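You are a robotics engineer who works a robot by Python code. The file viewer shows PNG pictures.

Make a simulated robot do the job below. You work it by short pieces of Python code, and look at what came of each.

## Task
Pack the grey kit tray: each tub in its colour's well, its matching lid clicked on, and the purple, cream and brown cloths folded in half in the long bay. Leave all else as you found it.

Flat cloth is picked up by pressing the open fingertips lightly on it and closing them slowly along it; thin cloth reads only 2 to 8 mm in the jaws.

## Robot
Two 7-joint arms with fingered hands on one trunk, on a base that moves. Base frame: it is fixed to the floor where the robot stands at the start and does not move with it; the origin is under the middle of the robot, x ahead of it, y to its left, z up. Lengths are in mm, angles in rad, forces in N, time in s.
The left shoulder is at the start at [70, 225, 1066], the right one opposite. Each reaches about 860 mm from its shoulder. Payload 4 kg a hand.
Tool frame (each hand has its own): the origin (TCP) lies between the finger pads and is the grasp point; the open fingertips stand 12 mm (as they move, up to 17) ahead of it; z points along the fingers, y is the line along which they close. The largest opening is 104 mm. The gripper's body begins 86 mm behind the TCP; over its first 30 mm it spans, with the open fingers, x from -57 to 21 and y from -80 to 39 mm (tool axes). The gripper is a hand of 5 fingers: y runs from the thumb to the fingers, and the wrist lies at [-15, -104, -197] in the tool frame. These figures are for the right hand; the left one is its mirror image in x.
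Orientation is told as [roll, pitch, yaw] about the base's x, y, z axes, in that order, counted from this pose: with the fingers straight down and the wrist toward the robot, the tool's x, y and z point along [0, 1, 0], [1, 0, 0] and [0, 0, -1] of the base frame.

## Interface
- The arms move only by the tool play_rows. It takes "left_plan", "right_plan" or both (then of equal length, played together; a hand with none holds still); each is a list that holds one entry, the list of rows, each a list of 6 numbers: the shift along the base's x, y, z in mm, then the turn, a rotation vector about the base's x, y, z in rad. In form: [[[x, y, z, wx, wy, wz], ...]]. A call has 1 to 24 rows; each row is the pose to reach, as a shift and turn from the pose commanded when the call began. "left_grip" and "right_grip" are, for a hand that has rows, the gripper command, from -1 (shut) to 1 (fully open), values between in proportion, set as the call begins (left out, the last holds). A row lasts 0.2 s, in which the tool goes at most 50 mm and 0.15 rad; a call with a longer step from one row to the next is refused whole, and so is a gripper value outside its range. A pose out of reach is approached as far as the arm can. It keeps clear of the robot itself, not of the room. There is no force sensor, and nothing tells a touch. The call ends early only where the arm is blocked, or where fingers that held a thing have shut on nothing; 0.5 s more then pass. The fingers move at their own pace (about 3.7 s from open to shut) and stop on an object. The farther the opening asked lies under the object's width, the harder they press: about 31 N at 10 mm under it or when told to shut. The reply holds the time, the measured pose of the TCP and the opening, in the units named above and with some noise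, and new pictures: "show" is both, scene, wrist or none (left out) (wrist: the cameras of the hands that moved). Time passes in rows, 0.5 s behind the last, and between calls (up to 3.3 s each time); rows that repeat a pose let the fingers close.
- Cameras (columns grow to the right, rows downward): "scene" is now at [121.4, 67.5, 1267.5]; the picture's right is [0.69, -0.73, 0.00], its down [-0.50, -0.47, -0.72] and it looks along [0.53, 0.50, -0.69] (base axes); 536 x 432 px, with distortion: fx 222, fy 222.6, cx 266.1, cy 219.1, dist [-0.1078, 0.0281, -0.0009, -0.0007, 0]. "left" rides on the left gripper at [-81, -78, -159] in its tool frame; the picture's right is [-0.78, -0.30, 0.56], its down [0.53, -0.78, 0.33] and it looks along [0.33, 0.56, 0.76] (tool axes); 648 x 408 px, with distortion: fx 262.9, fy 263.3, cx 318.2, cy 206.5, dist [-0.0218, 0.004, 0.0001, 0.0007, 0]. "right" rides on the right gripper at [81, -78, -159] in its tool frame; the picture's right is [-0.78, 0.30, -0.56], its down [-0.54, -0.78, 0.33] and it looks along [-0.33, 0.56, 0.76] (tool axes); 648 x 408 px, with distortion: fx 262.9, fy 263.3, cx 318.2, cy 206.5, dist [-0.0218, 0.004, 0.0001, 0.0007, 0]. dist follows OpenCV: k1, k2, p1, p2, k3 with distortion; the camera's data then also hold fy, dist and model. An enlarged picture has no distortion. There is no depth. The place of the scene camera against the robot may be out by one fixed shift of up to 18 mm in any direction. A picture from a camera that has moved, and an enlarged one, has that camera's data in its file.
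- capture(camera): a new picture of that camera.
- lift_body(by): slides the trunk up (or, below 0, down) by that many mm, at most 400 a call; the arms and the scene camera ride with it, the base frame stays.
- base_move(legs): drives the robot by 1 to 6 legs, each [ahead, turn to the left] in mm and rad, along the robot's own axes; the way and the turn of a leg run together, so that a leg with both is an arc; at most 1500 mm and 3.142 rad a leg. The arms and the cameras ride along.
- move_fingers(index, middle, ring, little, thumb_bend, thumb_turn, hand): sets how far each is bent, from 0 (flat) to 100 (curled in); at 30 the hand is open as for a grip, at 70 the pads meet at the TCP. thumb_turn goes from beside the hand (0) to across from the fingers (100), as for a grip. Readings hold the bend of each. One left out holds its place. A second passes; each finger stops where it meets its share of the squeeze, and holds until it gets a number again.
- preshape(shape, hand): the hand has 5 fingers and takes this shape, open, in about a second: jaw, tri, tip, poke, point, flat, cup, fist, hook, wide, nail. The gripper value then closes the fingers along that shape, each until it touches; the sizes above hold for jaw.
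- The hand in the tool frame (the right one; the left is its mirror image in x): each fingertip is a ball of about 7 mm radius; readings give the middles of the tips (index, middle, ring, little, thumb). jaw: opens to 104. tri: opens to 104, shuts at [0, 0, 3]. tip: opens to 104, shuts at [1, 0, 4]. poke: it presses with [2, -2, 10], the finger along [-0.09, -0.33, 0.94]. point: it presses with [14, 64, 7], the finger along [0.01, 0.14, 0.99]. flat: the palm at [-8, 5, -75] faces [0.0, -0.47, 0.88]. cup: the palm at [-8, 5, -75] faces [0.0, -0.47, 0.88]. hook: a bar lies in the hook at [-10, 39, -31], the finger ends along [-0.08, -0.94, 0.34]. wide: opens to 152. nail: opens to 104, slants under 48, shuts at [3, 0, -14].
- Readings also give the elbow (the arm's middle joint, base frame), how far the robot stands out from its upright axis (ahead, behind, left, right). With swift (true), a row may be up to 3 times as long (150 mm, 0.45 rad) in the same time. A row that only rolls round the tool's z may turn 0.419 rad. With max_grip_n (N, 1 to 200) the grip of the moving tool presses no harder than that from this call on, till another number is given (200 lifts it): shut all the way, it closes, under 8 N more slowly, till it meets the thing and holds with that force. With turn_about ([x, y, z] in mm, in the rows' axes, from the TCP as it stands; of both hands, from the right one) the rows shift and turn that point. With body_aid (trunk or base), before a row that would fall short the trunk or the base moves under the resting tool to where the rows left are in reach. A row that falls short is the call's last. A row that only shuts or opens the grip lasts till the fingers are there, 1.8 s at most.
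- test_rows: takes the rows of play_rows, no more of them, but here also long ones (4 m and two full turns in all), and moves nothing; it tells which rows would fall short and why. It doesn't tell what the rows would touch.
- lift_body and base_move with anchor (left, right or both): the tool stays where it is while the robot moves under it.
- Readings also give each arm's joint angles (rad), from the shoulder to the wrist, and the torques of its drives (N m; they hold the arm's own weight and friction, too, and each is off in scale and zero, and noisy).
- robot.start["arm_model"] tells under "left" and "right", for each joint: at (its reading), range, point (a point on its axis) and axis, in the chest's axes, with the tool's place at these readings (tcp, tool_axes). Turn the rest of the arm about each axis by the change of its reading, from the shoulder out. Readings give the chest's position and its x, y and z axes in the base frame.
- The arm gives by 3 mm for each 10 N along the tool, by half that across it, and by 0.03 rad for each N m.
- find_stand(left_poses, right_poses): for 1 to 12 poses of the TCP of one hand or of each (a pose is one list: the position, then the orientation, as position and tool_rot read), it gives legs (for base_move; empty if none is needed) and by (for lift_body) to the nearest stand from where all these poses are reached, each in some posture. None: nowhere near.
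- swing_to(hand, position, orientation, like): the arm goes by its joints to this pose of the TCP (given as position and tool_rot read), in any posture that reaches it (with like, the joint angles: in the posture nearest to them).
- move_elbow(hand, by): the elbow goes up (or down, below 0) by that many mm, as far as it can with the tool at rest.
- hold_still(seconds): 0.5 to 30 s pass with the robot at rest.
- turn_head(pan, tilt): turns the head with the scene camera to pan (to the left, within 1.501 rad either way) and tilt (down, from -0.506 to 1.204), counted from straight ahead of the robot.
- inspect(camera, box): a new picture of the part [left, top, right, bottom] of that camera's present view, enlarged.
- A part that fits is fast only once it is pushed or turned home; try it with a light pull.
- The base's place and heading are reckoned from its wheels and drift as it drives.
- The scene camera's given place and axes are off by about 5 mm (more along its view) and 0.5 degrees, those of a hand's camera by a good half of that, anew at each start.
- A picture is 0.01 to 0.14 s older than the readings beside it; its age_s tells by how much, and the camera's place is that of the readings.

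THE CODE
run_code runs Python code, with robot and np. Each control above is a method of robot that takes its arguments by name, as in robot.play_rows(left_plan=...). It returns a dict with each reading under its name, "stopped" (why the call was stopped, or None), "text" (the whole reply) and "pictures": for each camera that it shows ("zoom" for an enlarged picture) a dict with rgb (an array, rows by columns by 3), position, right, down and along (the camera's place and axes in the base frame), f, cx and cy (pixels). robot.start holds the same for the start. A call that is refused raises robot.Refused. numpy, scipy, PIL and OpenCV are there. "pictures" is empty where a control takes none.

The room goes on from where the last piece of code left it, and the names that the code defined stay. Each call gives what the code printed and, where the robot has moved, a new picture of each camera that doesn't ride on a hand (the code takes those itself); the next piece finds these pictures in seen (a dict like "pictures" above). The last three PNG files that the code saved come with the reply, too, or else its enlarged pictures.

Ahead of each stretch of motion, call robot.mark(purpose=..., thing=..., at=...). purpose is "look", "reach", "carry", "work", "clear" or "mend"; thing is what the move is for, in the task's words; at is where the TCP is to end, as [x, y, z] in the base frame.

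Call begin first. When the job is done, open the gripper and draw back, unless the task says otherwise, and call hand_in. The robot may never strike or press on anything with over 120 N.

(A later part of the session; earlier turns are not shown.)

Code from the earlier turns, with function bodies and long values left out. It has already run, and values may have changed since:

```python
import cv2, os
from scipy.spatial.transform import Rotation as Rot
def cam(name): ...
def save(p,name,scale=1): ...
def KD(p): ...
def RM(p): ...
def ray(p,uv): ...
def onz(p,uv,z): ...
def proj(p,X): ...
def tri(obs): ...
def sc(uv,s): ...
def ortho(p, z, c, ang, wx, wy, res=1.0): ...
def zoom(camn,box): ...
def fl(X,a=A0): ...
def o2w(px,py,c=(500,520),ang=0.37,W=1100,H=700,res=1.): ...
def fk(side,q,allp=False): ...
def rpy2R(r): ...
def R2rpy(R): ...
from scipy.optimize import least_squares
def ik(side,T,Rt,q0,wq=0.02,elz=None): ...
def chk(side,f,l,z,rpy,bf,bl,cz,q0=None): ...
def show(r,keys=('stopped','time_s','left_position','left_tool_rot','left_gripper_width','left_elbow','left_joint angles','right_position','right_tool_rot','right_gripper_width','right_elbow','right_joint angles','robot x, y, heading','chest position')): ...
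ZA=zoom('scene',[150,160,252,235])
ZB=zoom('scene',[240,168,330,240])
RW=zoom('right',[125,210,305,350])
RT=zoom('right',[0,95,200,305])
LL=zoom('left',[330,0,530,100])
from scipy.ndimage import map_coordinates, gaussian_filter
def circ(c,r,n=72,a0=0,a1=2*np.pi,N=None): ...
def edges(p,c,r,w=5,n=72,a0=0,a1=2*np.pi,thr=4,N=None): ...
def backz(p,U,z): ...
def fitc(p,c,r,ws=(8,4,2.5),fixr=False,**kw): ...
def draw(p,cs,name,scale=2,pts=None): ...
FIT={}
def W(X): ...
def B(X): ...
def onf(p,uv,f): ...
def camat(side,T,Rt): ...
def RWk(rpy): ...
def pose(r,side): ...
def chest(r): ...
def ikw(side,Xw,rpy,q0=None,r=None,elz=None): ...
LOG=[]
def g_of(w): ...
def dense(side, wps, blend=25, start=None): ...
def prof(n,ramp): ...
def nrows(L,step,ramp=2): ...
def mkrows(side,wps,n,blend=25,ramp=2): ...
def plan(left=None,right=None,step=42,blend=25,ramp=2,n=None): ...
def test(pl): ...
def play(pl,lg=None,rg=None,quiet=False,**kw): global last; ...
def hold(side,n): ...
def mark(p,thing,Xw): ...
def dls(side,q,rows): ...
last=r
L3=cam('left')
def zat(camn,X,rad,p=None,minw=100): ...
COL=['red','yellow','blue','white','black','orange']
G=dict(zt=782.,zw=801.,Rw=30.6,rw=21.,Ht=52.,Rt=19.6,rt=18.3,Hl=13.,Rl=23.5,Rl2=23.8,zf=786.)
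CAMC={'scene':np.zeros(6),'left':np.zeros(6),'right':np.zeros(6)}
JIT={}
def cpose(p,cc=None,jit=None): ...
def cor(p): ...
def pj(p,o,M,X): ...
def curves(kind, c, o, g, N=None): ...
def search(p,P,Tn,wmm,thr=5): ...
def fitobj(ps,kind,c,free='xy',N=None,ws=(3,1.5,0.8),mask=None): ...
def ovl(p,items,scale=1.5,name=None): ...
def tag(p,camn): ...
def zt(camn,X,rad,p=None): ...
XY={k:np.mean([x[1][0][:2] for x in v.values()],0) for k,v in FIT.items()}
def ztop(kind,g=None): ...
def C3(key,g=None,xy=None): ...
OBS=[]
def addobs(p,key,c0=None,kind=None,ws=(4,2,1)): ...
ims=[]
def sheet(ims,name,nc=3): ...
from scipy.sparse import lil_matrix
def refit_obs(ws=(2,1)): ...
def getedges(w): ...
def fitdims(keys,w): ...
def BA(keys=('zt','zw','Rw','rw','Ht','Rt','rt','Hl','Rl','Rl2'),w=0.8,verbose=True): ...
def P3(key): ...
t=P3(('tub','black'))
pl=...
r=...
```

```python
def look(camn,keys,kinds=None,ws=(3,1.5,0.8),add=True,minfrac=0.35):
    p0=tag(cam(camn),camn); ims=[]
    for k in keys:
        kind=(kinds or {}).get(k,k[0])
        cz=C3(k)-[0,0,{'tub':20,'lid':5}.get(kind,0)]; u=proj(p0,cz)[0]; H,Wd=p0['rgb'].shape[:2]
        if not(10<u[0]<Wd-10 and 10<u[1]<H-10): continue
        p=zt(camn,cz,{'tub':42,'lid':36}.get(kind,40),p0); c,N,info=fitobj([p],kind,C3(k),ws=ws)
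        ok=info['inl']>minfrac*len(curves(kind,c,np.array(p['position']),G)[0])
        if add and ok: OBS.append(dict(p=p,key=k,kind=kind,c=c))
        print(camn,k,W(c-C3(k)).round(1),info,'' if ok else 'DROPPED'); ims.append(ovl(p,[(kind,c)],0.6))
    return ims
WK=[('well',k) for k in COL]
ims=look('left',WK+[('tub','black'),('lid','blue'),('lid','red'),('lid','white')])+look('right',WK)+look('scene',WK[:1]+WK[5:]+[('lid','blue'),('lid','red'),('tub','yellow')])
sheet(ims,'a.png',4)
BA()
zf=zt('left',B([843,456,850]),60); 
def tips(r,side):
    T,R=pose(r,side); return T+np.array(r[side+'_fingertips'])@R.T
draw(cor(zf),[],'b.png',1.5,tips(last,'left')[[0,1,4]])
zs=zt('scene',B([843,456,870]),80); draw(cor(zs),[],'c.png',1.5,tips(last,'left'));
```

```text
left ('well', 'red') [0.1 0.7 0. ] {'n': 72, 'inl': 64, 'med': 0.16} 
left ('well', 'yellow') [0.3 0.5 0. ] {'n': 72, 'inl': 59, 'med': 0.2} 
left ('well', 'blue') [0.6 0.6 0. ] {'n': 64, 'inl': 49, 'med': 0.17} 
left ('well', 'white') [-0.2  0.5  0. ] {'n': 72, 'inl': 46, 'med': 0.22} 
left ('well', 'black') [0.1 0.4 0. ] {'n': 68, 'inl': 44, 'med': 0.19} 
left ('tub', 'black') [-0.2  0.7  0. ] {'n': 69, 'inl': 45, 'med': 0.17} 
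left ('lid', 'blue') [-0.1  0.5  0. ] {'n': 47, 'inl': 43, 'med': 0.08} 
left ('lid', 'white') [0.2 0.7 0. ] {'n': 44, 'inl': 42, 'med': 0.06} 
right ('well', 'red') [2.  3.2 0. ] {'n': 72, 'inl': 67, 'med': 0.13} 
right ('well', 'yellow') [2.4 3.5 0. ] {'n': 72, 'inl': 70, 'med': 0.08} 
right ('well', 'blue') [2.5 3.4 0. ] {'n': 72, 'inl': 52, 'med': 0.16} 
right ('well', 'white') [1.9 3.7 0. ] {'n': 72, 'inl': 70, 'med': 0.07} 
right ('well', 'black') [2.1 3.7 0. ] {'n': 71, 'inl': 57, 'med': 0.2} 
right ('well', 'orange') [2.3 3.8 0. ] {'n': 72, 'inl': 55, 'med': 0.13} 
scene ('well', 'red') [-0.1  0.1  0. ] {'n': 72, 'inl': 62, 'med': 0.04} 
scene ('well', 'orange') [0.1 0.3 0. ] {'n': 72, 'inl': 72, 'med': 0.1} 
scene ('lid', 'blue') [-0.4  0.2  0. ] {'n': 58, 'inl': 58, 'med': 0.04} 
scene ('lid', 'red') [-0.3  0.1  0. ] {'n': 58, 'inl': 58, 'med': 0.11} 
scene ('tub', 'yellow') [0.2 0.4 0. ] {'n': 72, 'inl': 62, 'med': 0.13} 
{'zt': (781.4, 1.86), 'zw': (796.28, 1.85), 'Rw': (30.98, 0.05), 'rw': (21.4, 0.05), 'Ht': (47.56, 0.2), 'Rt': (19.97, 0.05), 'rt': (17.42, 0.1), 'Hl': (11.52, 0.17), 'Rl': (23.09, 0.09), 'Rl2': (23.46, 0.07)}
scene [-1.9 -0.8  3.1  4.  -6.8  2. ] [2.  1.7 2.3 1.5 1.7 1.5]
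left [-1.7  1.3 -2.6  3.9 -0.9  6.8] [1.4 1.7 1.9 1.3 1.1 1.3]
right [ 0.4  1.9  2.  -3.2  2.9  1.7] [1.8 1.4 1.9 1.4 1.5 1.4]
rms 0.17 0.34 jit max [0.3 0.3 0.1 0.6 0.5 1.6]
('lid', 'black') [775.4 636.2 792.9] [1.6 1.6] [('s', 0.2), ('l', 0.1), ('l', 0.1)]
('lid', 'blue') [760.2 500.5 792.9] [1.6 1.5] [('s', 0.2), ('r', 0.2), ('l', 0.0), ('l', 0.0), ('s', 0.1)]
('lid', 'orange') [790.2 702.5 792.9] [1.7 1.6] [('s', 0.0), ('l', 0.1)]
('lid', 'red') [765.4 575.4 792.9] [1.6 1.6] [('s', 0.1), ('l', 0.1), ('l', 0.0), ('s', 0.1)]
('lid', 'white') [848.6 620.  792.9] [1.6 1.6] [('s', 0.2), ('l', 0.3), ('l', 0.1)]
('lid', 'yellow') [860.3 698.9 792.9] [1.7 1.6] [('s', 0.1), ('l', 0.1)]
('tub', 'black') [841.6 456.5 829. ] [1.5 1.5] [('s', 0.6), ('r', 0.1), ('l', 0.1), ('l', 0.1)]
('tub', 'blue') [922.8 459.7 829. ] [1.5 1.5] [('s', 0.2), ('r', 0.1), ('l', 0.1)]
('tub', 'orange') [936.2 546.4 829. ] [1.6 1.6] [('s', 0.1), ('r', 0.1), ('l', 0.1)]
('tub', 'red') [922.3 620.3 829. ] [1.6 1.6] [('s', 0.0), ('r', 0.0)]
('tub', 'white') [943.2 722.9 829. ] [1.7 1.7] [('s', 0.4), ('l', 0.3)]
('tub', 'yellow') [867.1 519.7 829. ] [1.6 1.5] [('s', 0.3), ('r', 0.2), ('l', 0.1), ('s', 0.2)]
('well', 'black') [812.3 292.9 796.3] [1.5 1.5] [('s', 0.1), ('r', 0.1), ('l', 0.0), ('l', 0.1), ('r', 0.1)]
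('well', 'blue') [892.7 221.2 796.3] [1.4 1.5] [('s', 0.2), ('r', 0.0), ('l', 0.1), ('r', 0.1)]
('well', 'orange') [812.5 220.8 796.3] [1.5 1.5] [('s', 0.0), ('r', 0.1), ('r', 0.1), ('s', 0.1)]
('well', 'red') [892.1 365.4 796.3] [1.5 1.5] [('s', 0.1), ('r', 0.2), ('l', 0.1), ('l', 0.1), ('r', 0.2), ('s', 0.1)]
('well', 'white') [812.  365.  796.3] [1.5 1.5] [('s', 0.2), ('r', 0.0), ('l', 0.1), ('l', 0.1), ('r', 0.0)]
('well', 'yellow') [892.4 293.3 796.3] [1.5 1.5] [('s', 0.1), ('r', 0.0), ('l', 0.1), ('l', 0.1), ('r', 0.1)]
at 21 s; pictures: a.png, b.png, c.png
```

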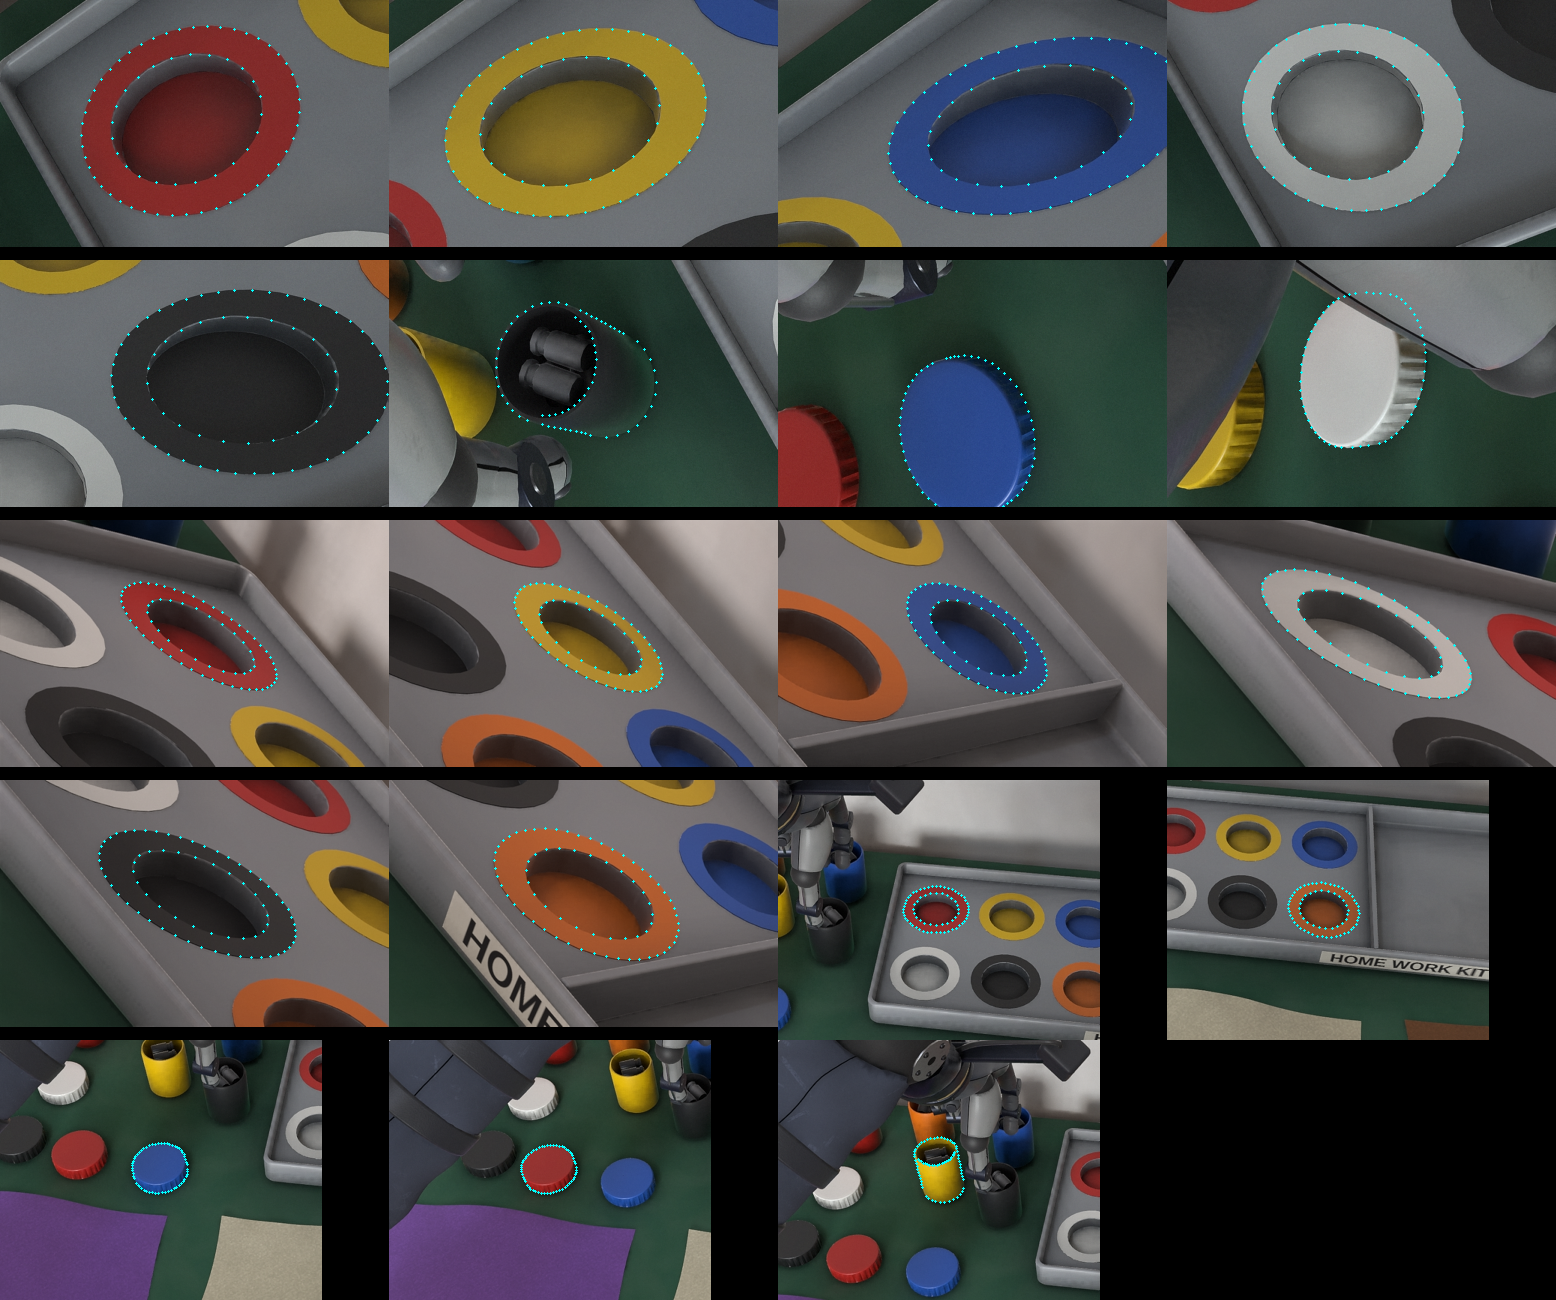

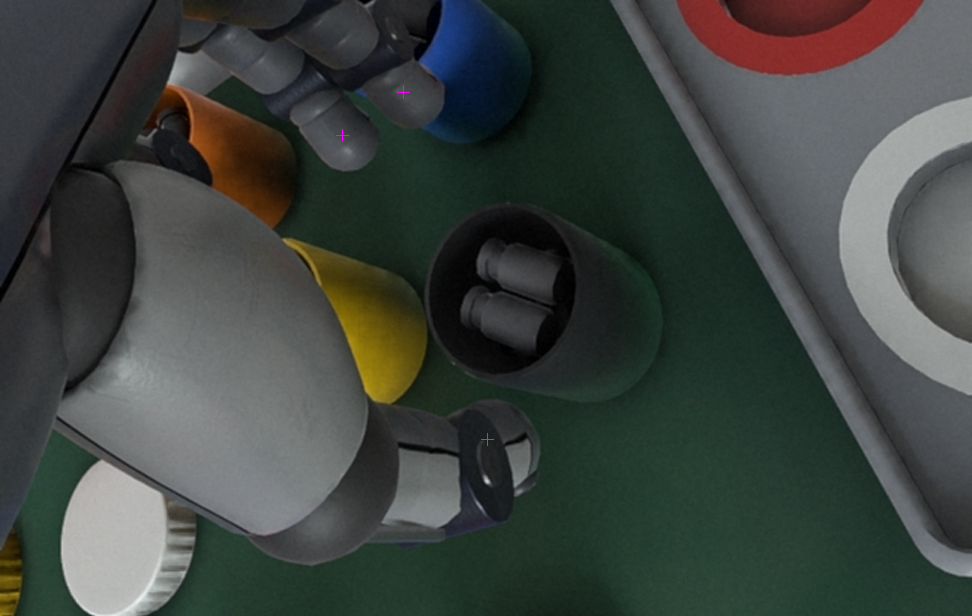

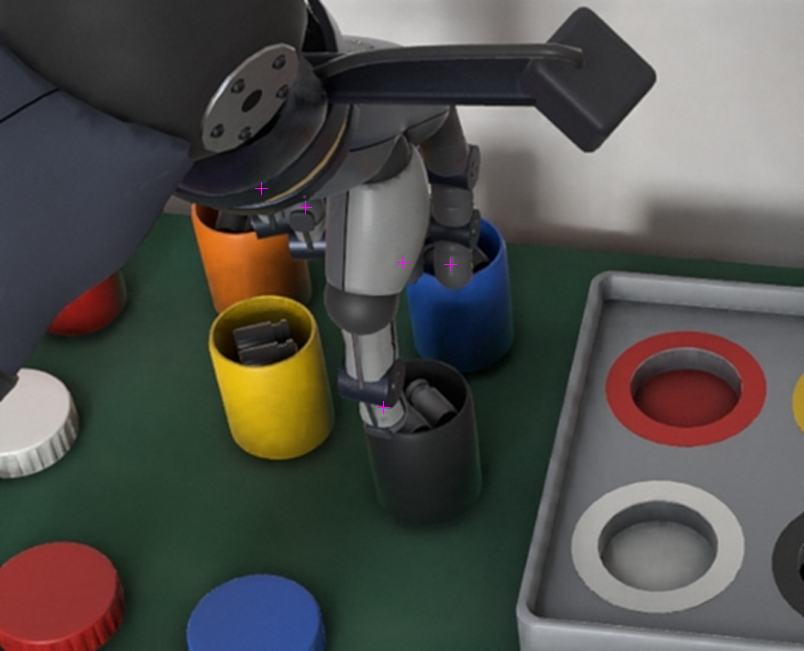

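```python
# depth of the wells from the far wall's foot
for ob in [o for o in OBS if o['kind']=='well' and o['key'][1] in('yellow','orange','red','blue')][-9:]:
    p=ob['p'];o,M=cpose(p); d=o-ob['c']; a=np.arctan2(d[1],d[0]); best=[]
    for h in np.arange(7,17,0.25):
        t_=np.linspace(a+np.pi-0.7,a+np.pi+0.7,20); ring=np.stack([np.cos(t_),np.sin(t_),0*t_],1)*G['rw']
        U1=pj(p,o,M,ob['c']+ring-[0,0,h-.5]);U2=pj(p,o,M,ob['c']+ring-[0,0,h+.5])
        f_=lambda U:np.stack([map_coordinates(p['_g'][...,k],[U[:,1],U[:,0]],order=1) for k in range(3)],1)
        best.append((np.linalg.norm(f_(U1)-f_(U2),axis=1).mean(),h))
    print(p['cam'],ob['key'],max(best))
t=P3(('tub','black'))
mark('reach','black tub',[t[0],t[1],820.5])
play(plan(left=[([t[0],t[1]-0.3,821],[0,0,0])],step=16))
r=play(hold('left',1),lg=0,max_grip_n=14); print(r['left_fingertips'],r['left_bend'])
def held(kind,guess=None,cams=('left',),free='xyzn',N=None,name='a.png',ws=(3,1.5,0.8),rad=45):
    cz=guess-[0,0,20 if kind.startswith('tub') else 5]
    ps=[zt(cn,cz,rad) for cn in cams]
    c,N,info=fitobj(ps,kind,guess,free=free,N=N,ws=ws)
    sheet([ovl(p,[(kind,c,N)],1.2) for p in ps],name,2)
    return c,N,info,ps
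c,N,info,ps=held('tub',C3(('tub','black')),('left','scene'),free='xyn'); print(W(c),W(N),info,W(c-pose(last,'left')[0]))
```

```text
left ('well', 'red') (np.float64(32.55627637431407), np.float64(11.25))
left ('well', 'yellow') (np.float64(31.96319419408453), np.float64(11.5))
left ('well', 'blue') (np.float64(22.693230748080346), np.float64(11.25))
right ('well', 'red') (np.float64(28.614037980670748), np.float64(11.25))
right ('well', 'yellow') (np.float64(42.94174139308206), np.float64(11.25))
right ('well', 'blue') (np.float64(21.66523869806669), np.float64(11.25))
right ('well', 'orange') (np.float64(29.902359887164057), np.float64(11.25))
scene ('well', 'red') (np.float64(26.63507829273391), np.float64(11.25))
scene ('well', 'orange') (np.float64(12.753160978891312), np.float64(11.25))
left at [843.7 455.3 839.4] err [ 2.1 -0.9 18.4] [-0.005 -0.049  0.   ] w 56.8 elbow [496. 647. 933.] t 22.1
left at [846.7 455.  839.6] err [ 5.1 -1.2 18.6] [-0.012 -0.054  0.002] w 19.5 elbow [496. 647. 933.] t 27.3
[[-7.5, 32.0, 2.6], [8.9, 21.2, 2.7], [24.7, -3.9, -66.0], [37.4, -5.2, -70.7], [-2.2, 14.3, -5.0]] [51.0, 61.0, 100.0, 100.0, 75.0, 100.0]
[842.81  460.054 828.958] [-0.091  0.254  0.963] {'n': 24, 'inl': 8, 'med': 0.44} [ -3.872   5.085 -10.642]
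at 28 s; pictures: scene, a.png
```

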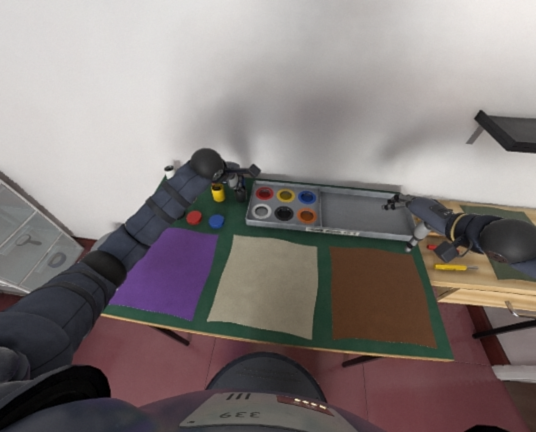

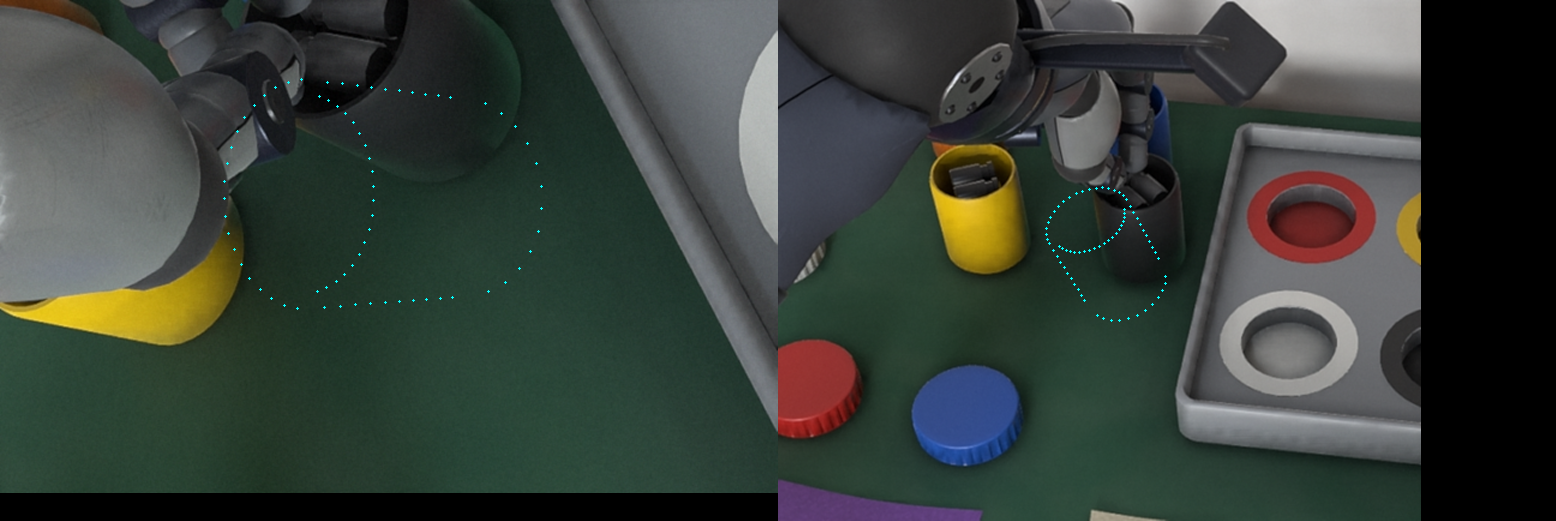

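```python
print(LOG[-2]['text']); print(LOG[-1]['text'])
L5=cam('left'); save(L5,'L5.png',1.5)
a=zt('left',B([870,456,830]),70); draw(cor(a),[],'a.png',1.5,tips(last,'left')[[0,1,4]])
b=zt('scene',B([870,456,850]),80); draw(cor(b),[],'b.png',1.5,tips(last,'left'));
```

```text
time_s: 22.1
left_position: [617.2, 733.6, 839.4]
left_tool_rot: [-0.005, -0.049, 0.377]
left_gripper_width: 56.8
left_shape: tri
left_bend: [49.0, 50.0, 95.0, 96.0, 48.0, 100.0]
left_fingertips: [[-8.8, 35.1, 3.1], [8.6, 34.7, 2.8], [24.7, -7.2, -55.0], [37.4, -8.2, -62.2], [0.0, -36.2, 3.6]]
left_joint angles: [0.714, 0.464, -0.681, 1.656, 0.387, -1.377, 0.651]
left_joint torques: [0.35, 1.76, -2.4, -2.3, 0.97, -1.63, -0.29]
left_elbow: [223.0, 784.0, 933.0]
right_position: [665.0, 267.2, 901.0]
right_tool_rot: [0.0, -0.302, 0.824]
right_gripper_width: 103.6
right_shape: jaw
right_bend: [30.0, 30.0, 30.0, 30.0, 30.0, 97.0]
right_fingertips: [[5.8, 58.7, 3.2], [-11.4, 60.0, 3.9], [-27.8, 59.1, -0.2], [-42.4, 57.0, -19.0], [-0.6, -58.6, 1.4]]
right_joint angles: [1.227, 1.459, -1.536, 2.169, -2.316, 0.478, -2.478]
right_joint torques: [10.6, 1.99, 8.94, 2.7, -0.26, -0.55, -0.21]
right_elbow: [422.0, -119.0, 1132.0]
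left joints allow a turn about the tool's z of: [2.094, -1.745]
trunk travel left (down, up): [-646.0, 294.0]
robot x, y, heading: [102.7, 343.4, 0.388]
stands out: [690.0, 270.0, 440.0, 620.0]
chest position: [97.5, 342.2, 1150.1]
chest axes: [[0.9264, 0.3765, 0.0037], [-0.3765, 0.9264, 0.0008], [-0.0032, -0.0021, 1.0]]
head pan, tilt: [0.119, 0.901]
time_s: 27.3
left_position: [620.1, 734.4, 839.6]
left_tool_rot: [-0.012, -0.054, 0.379]
left_gripper_width: 19.5
left_shape: tri
left_bend: [51.0, 61.0, 100.0, 100.0, 75.0, 100.0]
left_fingertips: [[-7.5, 32.0, 2.6], [8.9, 21.2, 2.7], [24.7, -3.9, -66.0], [37.4, -5.2, -70.7], [-2.2, 14.3, -5.0]]
left_joint angles: [0.714, 0.464, -0.677, 1.655, 0.387, -1.367, 0.653]
left_joint torques: [-2.49, 1.88, -4.04, -2.21, 1.49, -2.85, -0.72]
left_elbow: [223.0, 784.0, 933.0]
right_position: [665.9, 267.7, 900.8]
right_tool_rot: [0.0, -0.3, 0.824]
right_gripper_width: 103.6
right_shape: jaw
right_bend: [30.0, 30.0, 30.0, 30.0, 30.0, 97.0]
right_fingertips: [[5.8, 58.7, 3.2], [-11.4, 60.0, 3.9], [-27.8, 59.1, -0.2], [-42.4, 57.0, -19.0], [-0.6, -58.6, 1.4]]
right_joint angles: [1.229, 1.459, -1.534, 2.171, -2.314, 0.482, -2.477]
right_joint torques: [10.0, 2.18, 9.05, 3.17, -0.33, -0.64, -0.16]
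right_elbow: [422.0, -119.0, 1132.0]
left joints allow a turn about the tool's z of: [2.094, -1.745]
trunk travel left (down, up): [-646.0, 294.0]
robot x, y, heading: [102.8, 343.4, 0.388]
stands out: [690.0, 270.0, 440.0, 620.0]
chest position: [98.9, 342.6, 1149.9]
chest axes: [[0.9265, 0.3763, 0.0023], [-0.3763, 0.9265, 0.001], [-0.0018, -0.0018, 1.0]]
head pan, tilt: [0.119, 0.901]
at 31 s; pictures: L5.png, a.png, b.png
```

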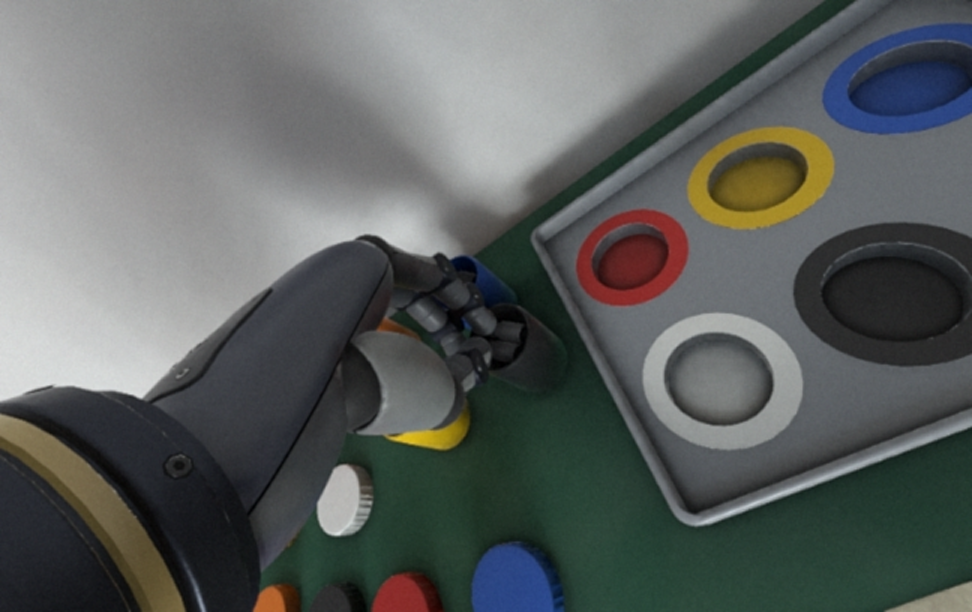

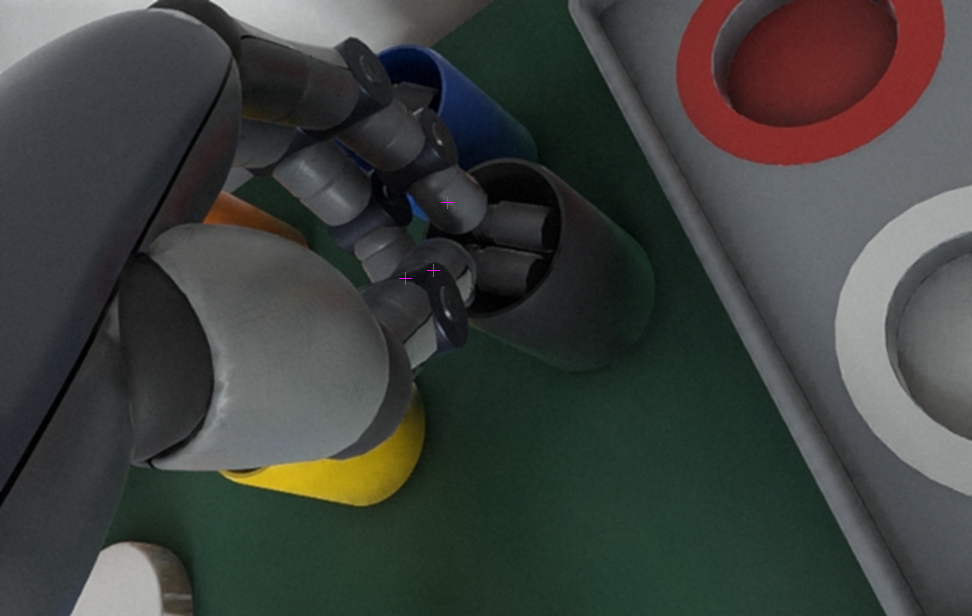

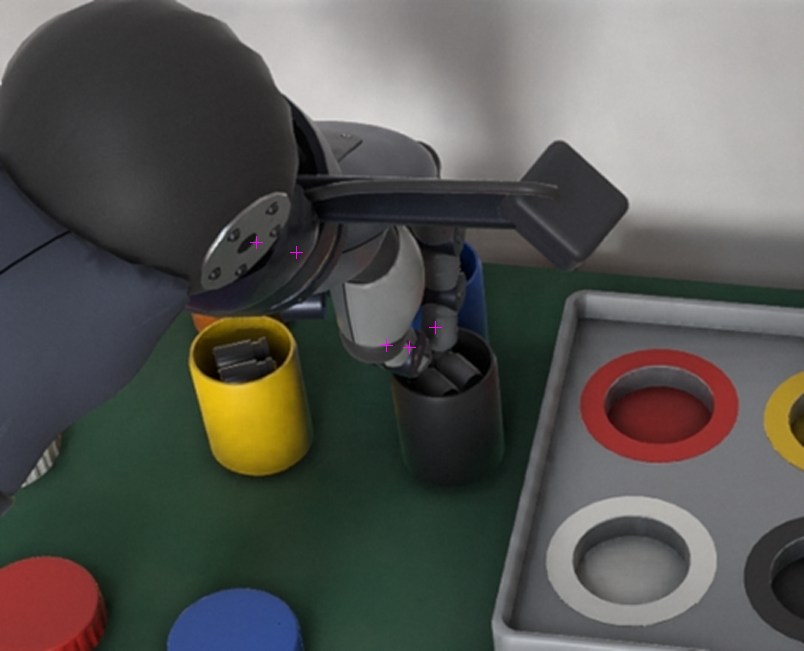

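```python
def wrench(r1,r0,side='left'):
    c,Rc=chest(r1); t,R,P,Ax=fk(side,np.array(r1[side+'_joint angles']),True)
    J=np.r_[np.cross(Ax,t-P).T/1000,Ax.T]; d=np.array(r1[side+'_joint torques'])-np.array(r0[side+'_joint torques'])
    w=-np.linalg.lstsq(J.T,d,rcond=None)[0]; return W(Rc@w[:3]).round(1),W(Rc@w[3:]).round(2)
print(LOG[0]['left_joint torques']); print(wrench(LOG[1],LOG[0]),wrench(LOG[2],LOG[0]))
c0=np.r_[onz(cor(b),sc((447,363),1.5),829)]
c,N,info=fitobj([a,b],'tub',c0,free='xyzn',ws=(5,3,1.5,0.8)); print(W(c0),W(c),W(N),info)
sheet([ovl(p,[('tub',c,N),('tub',C3(('tub','blue'))),('tub',C3(('tub','yellow')))],1.4) for p in (a,b)],'a.png',2)
print(W(tips(LOG[0],'left')),W(tips(LOG[1],'left')),W(tips(LOG[2],'left')),sep='\n')
print(plan(left=[([t[0],t[1],865],[0,0,0])],step=16))
```

```text
[18.77, 1.26, 6.91, 3.94, -0.33, 0.56, 0.02]
(array([11.6,  0.5, 32.2]), array([ 0.25,  3.31, -0.2 ])) (array([18.8,  0.2, 33.5]), array([-0.01,  3.53, -0.12]))
[870.655 442.194 829.   ] [870.004 444.035 829.742] [-0.025 -0.006  1.   ] {'n': 119, 'inl': 79, 'med': 0.17}
[[877.993 448.216 861.235]
 [878.344 466.11  859.944]
 [835.083 481.599 919.297]
 [834.073 494.332 926.437]
 [805.971 456.533 860.909]]
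[[878.903 446.494 838.067]
 [878.484 463.895 838.26 ]
 [833.799 480.262 893.857]
 [832.444 492.997 900.936]
 [807.711 455.256 834.031]]
[[878.789 447.519 838.821]
 [867.98  463.89  837.942]
 [839.178 480.441 904.993]
 [837.602 493.193 909.463]
 [860.695 452.865 845.391]]
{'left': array([[-0.012,  0.031,  4.889,  0.   ,  0.   ,  0.   ],
       [-0.037,  0.093, 14.667,  0.   ,  0.   ,  0.   ],
       [-0.074,  0.186, 29.333,  0.   ,  0.   ,  0.   ],
       [-0.098,  0.248, 39.111,  0.   ,  0.   ,  0.   ],
       [-0.11 ,  0.279, 44.   ,  0.   ,  0.   ,  0.   ]])}
at 31 s; pictures: a.png
```

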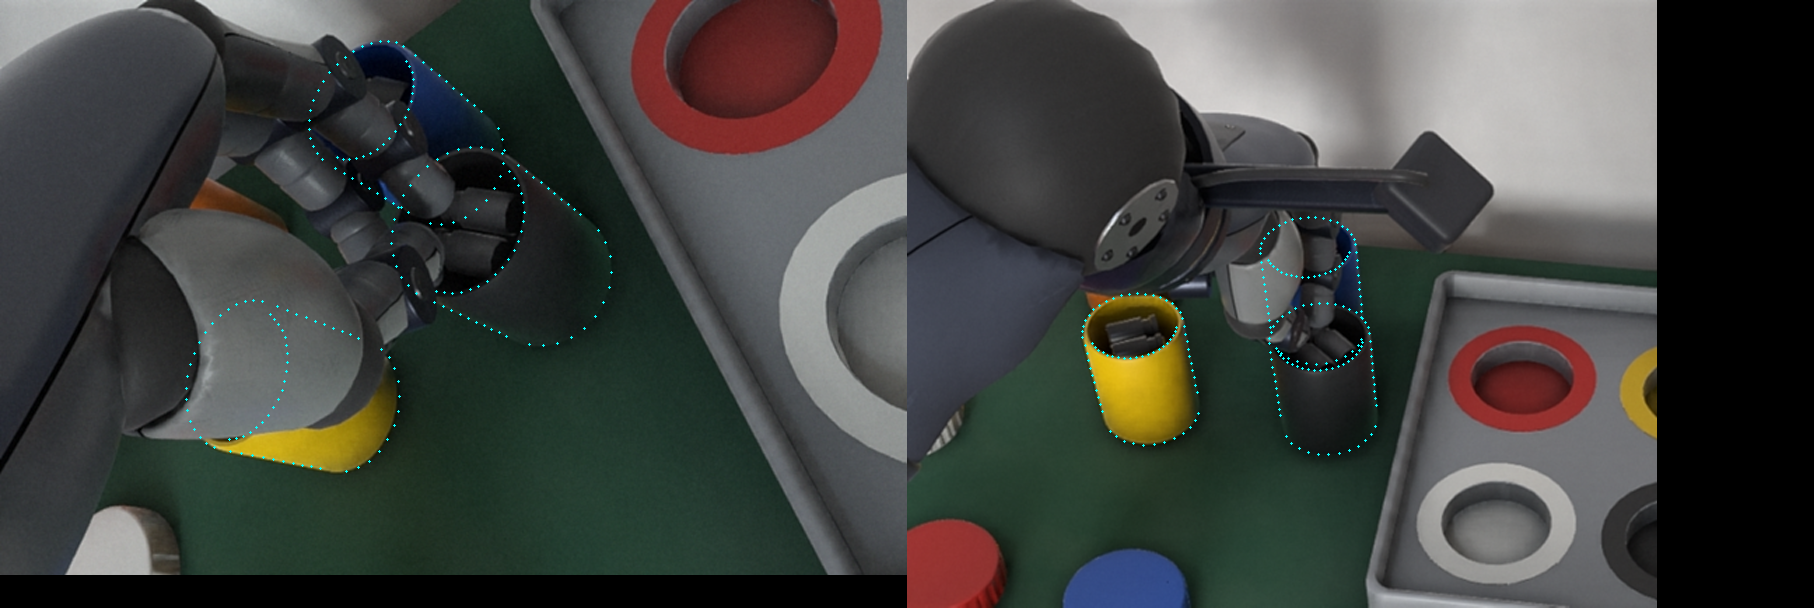

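```python
OBS=[o for o in OBS if o['key']!=('tub','black')]
XY['tub','black']=c[:2].copy()
cc=lambda p:cor(p)
print('tray corner NL',W(tri([(cc(RW),sc((53,408),1.5)),(cc(ZB),sc((79,614),2))])[0]),'FL',W(tri([(cc(RT),sc((606,320),1.5)),(cc(ZB),sc((183,165),2))])[0]),'div far',W(tri([(cc(RW),sc((839,243),1.5)),(cc(ZB),sc((950,230),2))])[0]))
t=P3(('tub','black'))
mark('mend','black tub',[t[0],t[1],858])
pl=plan(left=[([843,456,862],[0,0,0]),([t[0],t[1],862],[0,0,-0.62])],step=30,blend=10)
r=test(pl)
r=play(pl,lg=53)
print(r['left_fingertips'],r['left_bend'],r['chest axes'])
c,N,info,ps=held('tub',C3(('tub','black')),('left','scene'),free='xy',ws=(6,3,1.5,0.8)); print(W(c),info)
save(cam('left'),'L.png',1.5)
```

```text
tray corner NL [764.251 403.671 810.419] FL [937.292 403.787 808.244] div far [936.636 180.168 809.863]
every row is in reach
left fingertips at the last pose, as now bent (base frame): [[675.0, 717.0, 859.0], [668.0, 736.0, 860.0], [648.0, 758.0, 928.0], [650.0, 770.0, 933.0], [659.0, 728.0, 867.0]]
left at [870.3 444.7 862.3] err [0.2 0.6 0.3] [0.    0.    0.004] w 53.1 elbow [528. 653. 974.] t 33.9
[[-8.8, 33.5, 4.4], [8.4, 33.4, 3.8], [24.9, -6.7, -55.3], [37.2, -7.3, -62.4], [0.1, -35.2, 3.3]] [49.0, 50.0, 95.0, 96.0, 49.0, 100.0] [[0.9265, 0.3763, -0.0001], [-0.3763, 0.9265, 0.0], [0.0001, 0.0, 1.0]]
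[870.979 444.605 828.958] {'n': 122, 'inl': 76, 'med': 0.19}
at 34 s; pictures: scene, a.png, L.png
```

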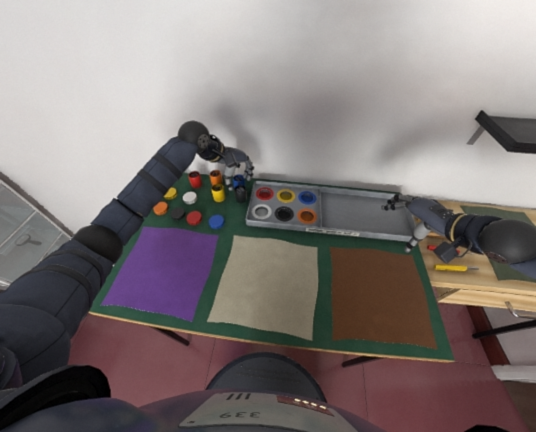

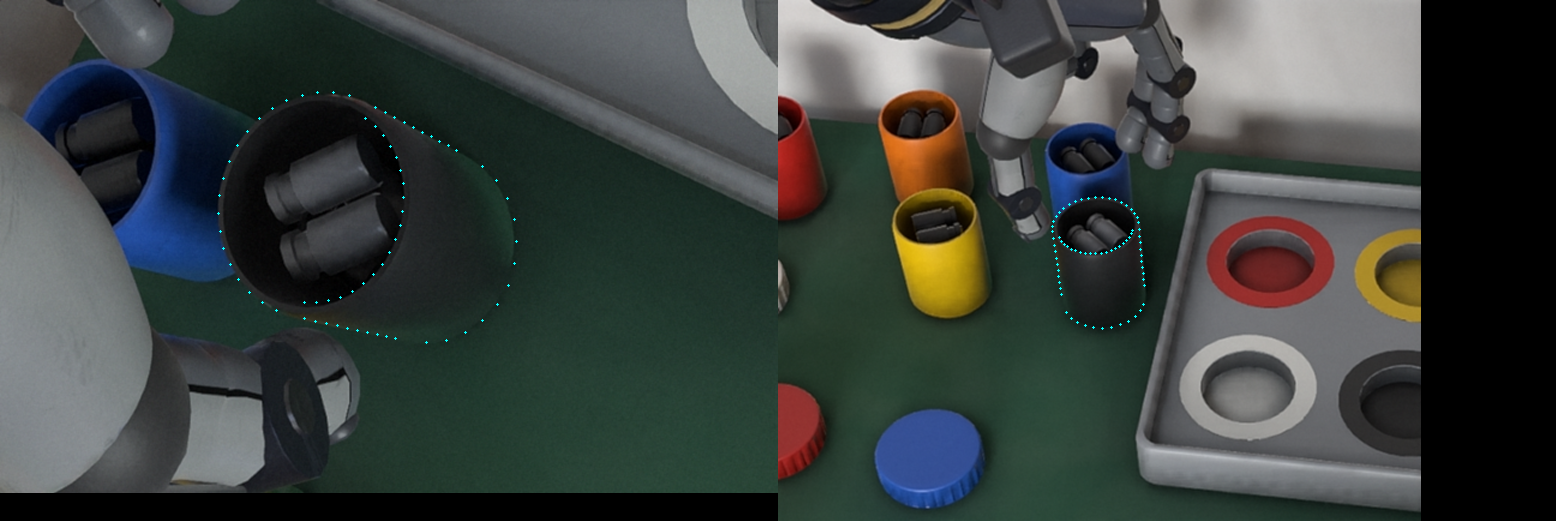

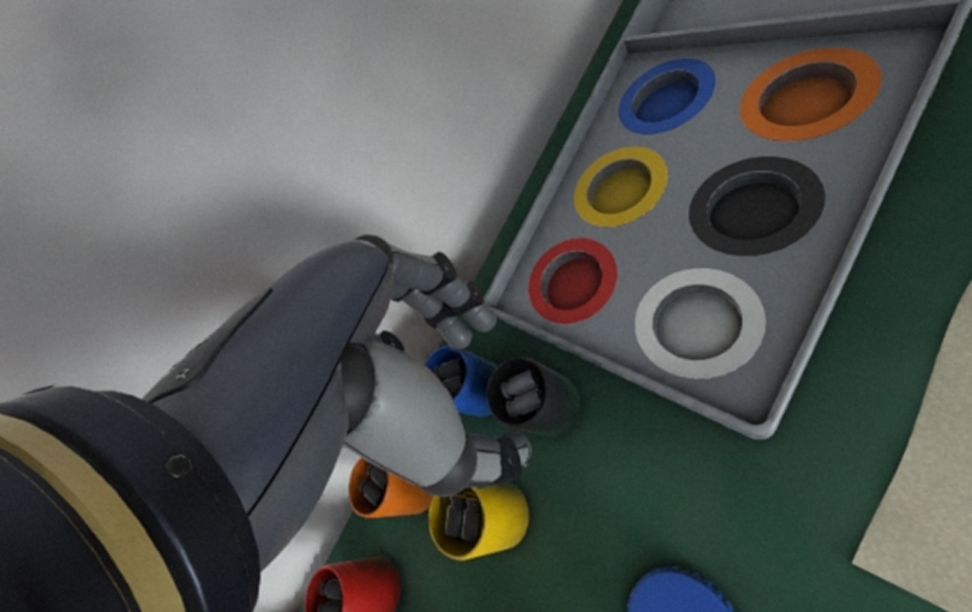

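```python
XY['tub','black']=c[:2].copy()
ims=look('left',WK+[('tub',k) for k in ('black','yellow','orange','red')]+[('lid','blue')])+look('scene',[('tub','black'),('tub','orange'),('tub','red')])
BA()
t=P3(('tub','black'))
mark('reach','black tub',[t[0],t[1],821])
r=play(plan(left=[([t[0],t[1]-0.3,821.5],None)],step=14))
c,N,info,ps=held('tub',C3(('tub','black')),('left','scene'),free='xy'); print(W(c),info,W(c-pose(last,'left')[0]))
```

```text
left ('well', 'red') [0.5 0.8 0. ] {'n': 72, 'inl': 72, 'med': 0.05} 
left ('well', 'yellow') [0.4 0.9 0. ] {'n': 72, 'inl': 72, 'med': 0.07} 
left ('well', 'blue') [0.4 1.1 0. ] {'n': 72, 'inl': 70, 'med': 0.09} 
left ('well', 'white') [0.6 0.7 0. ] {'n': 72, 'inl': 72, 'med': 0.11} 
left ('well', 'black') [0.6 0.7 0. ] {'n': 69, 'inl': 63, 'med': 0.08} 
left ('well', 'orange') [0.7 0.8 0. ] {'n': 72, 'inl': 70, 'med': 0.12} 
left ('tub', 'black') [-0.1  0.1  0. ] {'n': 66, 'inl': 53, 'med': 0.13} 
left ('tub', 'yellow') [0.3 0.9 0. ] {'n': 59, 'inl': 41, 'med': 0.16} 
left ('tub', 'orange') [0.4 1.1 0. ] {'n': 46, 'inl': 34, 'med': 0.07} 
scene ('tub', 'black') [ 0.1 -0.6  0. ] {'n': 64, 'inl': 39, 'med': 0.21} 
scene ('tub', 'orange') [0.  0.1 0. ] {'n': 68, 'inl': 41, 'med': 0.16} 
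scene ('tub', 'red') [-0.1 -0.2  0. ] {'n': 70, 'inl': 43, 'med': 0.16} 
{'zt': (781.35, 1.79), 'zw': (796.23, 1.78), 'Rw': (30.97, 0.05), 'rw': (21.41, 0.04), 'Ht': (47.66, 0.18), 'Rt': (19.95, 0.05), 'rt': (17.46, 0.08), 'Hl': (11.47, 0.17), 'Rl': (23.07, 0.09), 'Rl2': (23.47, 0.07)}
scene [-1.  -1.2  4.3  3.9 -6.   1.6] [1.3 1.5 1.8 1.4 1.6 1.4]
left [-1.3  0.6 -2.1  3.2 -0.4  6.6] [1.2 1.1 1.5 1.2 1.  1.2]
right [ 0.6  1.8  3.1 -3.5  3.   1.6] [1.4 1.1 1.5 1.3 1.5 1.3]
rms 0.16 0.23 jit max [0.3 0.3 0.1 0.7 0.5 1.7]
('lid', 'black') [776.2 635.7 792.8] [1. 1.] [('s', 0.2), ('l', 0.1), ('l', 0.1)]
('lid', 'blue') [761.  500.  792.8] [1.  0.9] [('s', 0.1), ('r', 0.1), ('l', 0.0), ('l', 0.0), ('s', 0.1)]
('lid', 'orange') [791.1 702.  792.8] [1.1 1.1] [('s', 0.0), ('l', 0.1)]
('lid', 'red') [766.3 574.9 792.8] [1. 1.] [('s', 0.0), ('l', 0.1), ('l', 0.0), ('s', 0.1)]
('lid', 'white') [849.4 619.5 792.8] [1. 1.] [('s', 0.1), ('l', 0.3), ('l', 0.1)]
('lid', 'yellow') [861.2 698.4 792.8] [1.1 1.1] [('s', 0.1), ('l', 0.1)]
('tub', 'black') [871.2 443.5 829. ] [0.9 0.9] [('l', 0.1), ('s', 0.2)]
('tub', 'blue') [923.4 459.3 829. ] [1. 1.] [('s', 0.2), ('r', 0.1), ('l', 0.1)]
('tub', 'orange') [936.8 545.9 829. ] [1. 1.] [('s', 0.1), ('r', 0.1), ('l', 0.1), ('l', 0.1), ('s', 0.1)]
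('tub', 'red') [922.9 619.7 829. ] [1.1 1.1] [('s', 0.0), ('r', 0.1), ('s', 0.2)]
('tub', 'white') [943.9 722.4 829. ] [1.2 1.1] [('s', 0.3), ('l', 0.3)]
('tub', 'yellow') [867.7 519.2 829. ] [1. 1.] [('s', 0.3), ('r', 0.2), ('l', 0.1), ('s', 0.2), ('l', 0.1)]
('well', 'black') [813.1 292.6 796.2] [0.9 0.9] [('s', 0.1), ('r', 0.1), ('l', 0.0), ('l', 0.1), ('r', 0.1), ('l', 0.0)]
('well', 'blue') [893.3 221.  796.2] [0.9 0.9] [('s', 0.2), ('r', 0.0), ('l', 0.1), ('r', 0.1), ('l', 0.1)]
('well', 'orange') [813.3 220.6 796.2] [0.9 0.9] [('s', 0.0), ('r', 0.1), ('r', 0.1), ('s', 0.0), ('l', 0.0)]
('well', 'red') [892.8 365.1 796.2] [0.9 0.9] [('s', 0.1), ('r', 0.2), ('l', 0.1), ('l', 0.1), ('r', 0.2), ('s', 0.1), ('l', 0.0)]
('well', 'white') [812.8 364.7 796.2] [0.9 0.9] [('s', 0.2), ('r', 0.1), ('l', 0.1), ('l', 0.1), ('r', 0.0), ('l', 0.1)]
('well', 'yellow') [893.1 293.  796.2] [0.9 0.9] [('s', 0.1), ('r', 0.0), ('l', 0.0), ('l', 0.0), ('r', 0.1), ('l', 0.0)]
left at [871.1 443.5 821.2] err [-0.1  0.3 -0.3] [0.001 0.002 0.004] w 53.1 elbow [519. 647. 960.] t 35.1
[871.393 443.439 829.015] {'n': 127, 'inl': 77, 'med': 0.23} [ 0.321 -0.059  7.815]
at 35 s; pictures: scene, a.png
```

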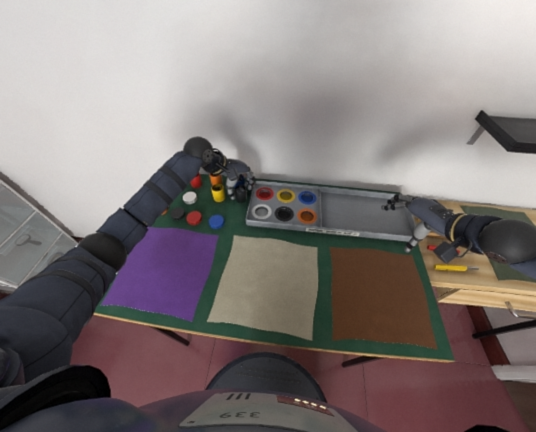

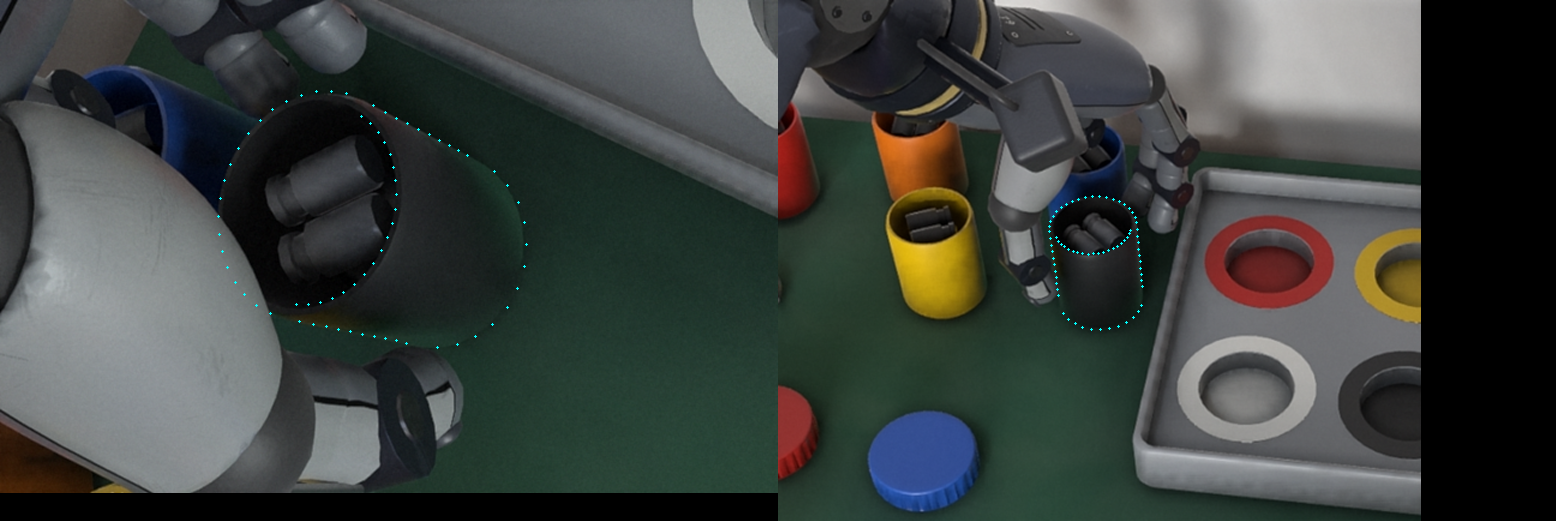

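```python
r=play(hold('left',1),lg=0,max_grip_n=14); print(r['left_fingertips'],r['left_bend'])
c,N,info,ps=held('tub',C3(('tub','black')),('left','scene'),free='xyzn'); print(W(c),W(N),info,W(c-pose(last,'left')[0]))
```

```text
left at [871.2 443.6 821.7] err [0.1 0.4 0.2] [0.001 0.002 0.006] w 31.0 elbow [519. 647. 960.] t 36.8
[[-9.0, 22.2, 4.1], [8.6, 23.0, 4.4], [25.2, -7.4, -60.3], [37.0, -7.7, -66.7], [-0.1, -26.0, 2.7]] [58.0, 58.0, 99.0, 100.0, 57.0, 100.0]
[871.656 443.702 829.001] [-0.016 -0.012  1.   ] {'n': 105, 'inl': 69, 'med': 0.16} [0.417 0.055 7.301]
at 37 s; pictures: scene, a.png
```

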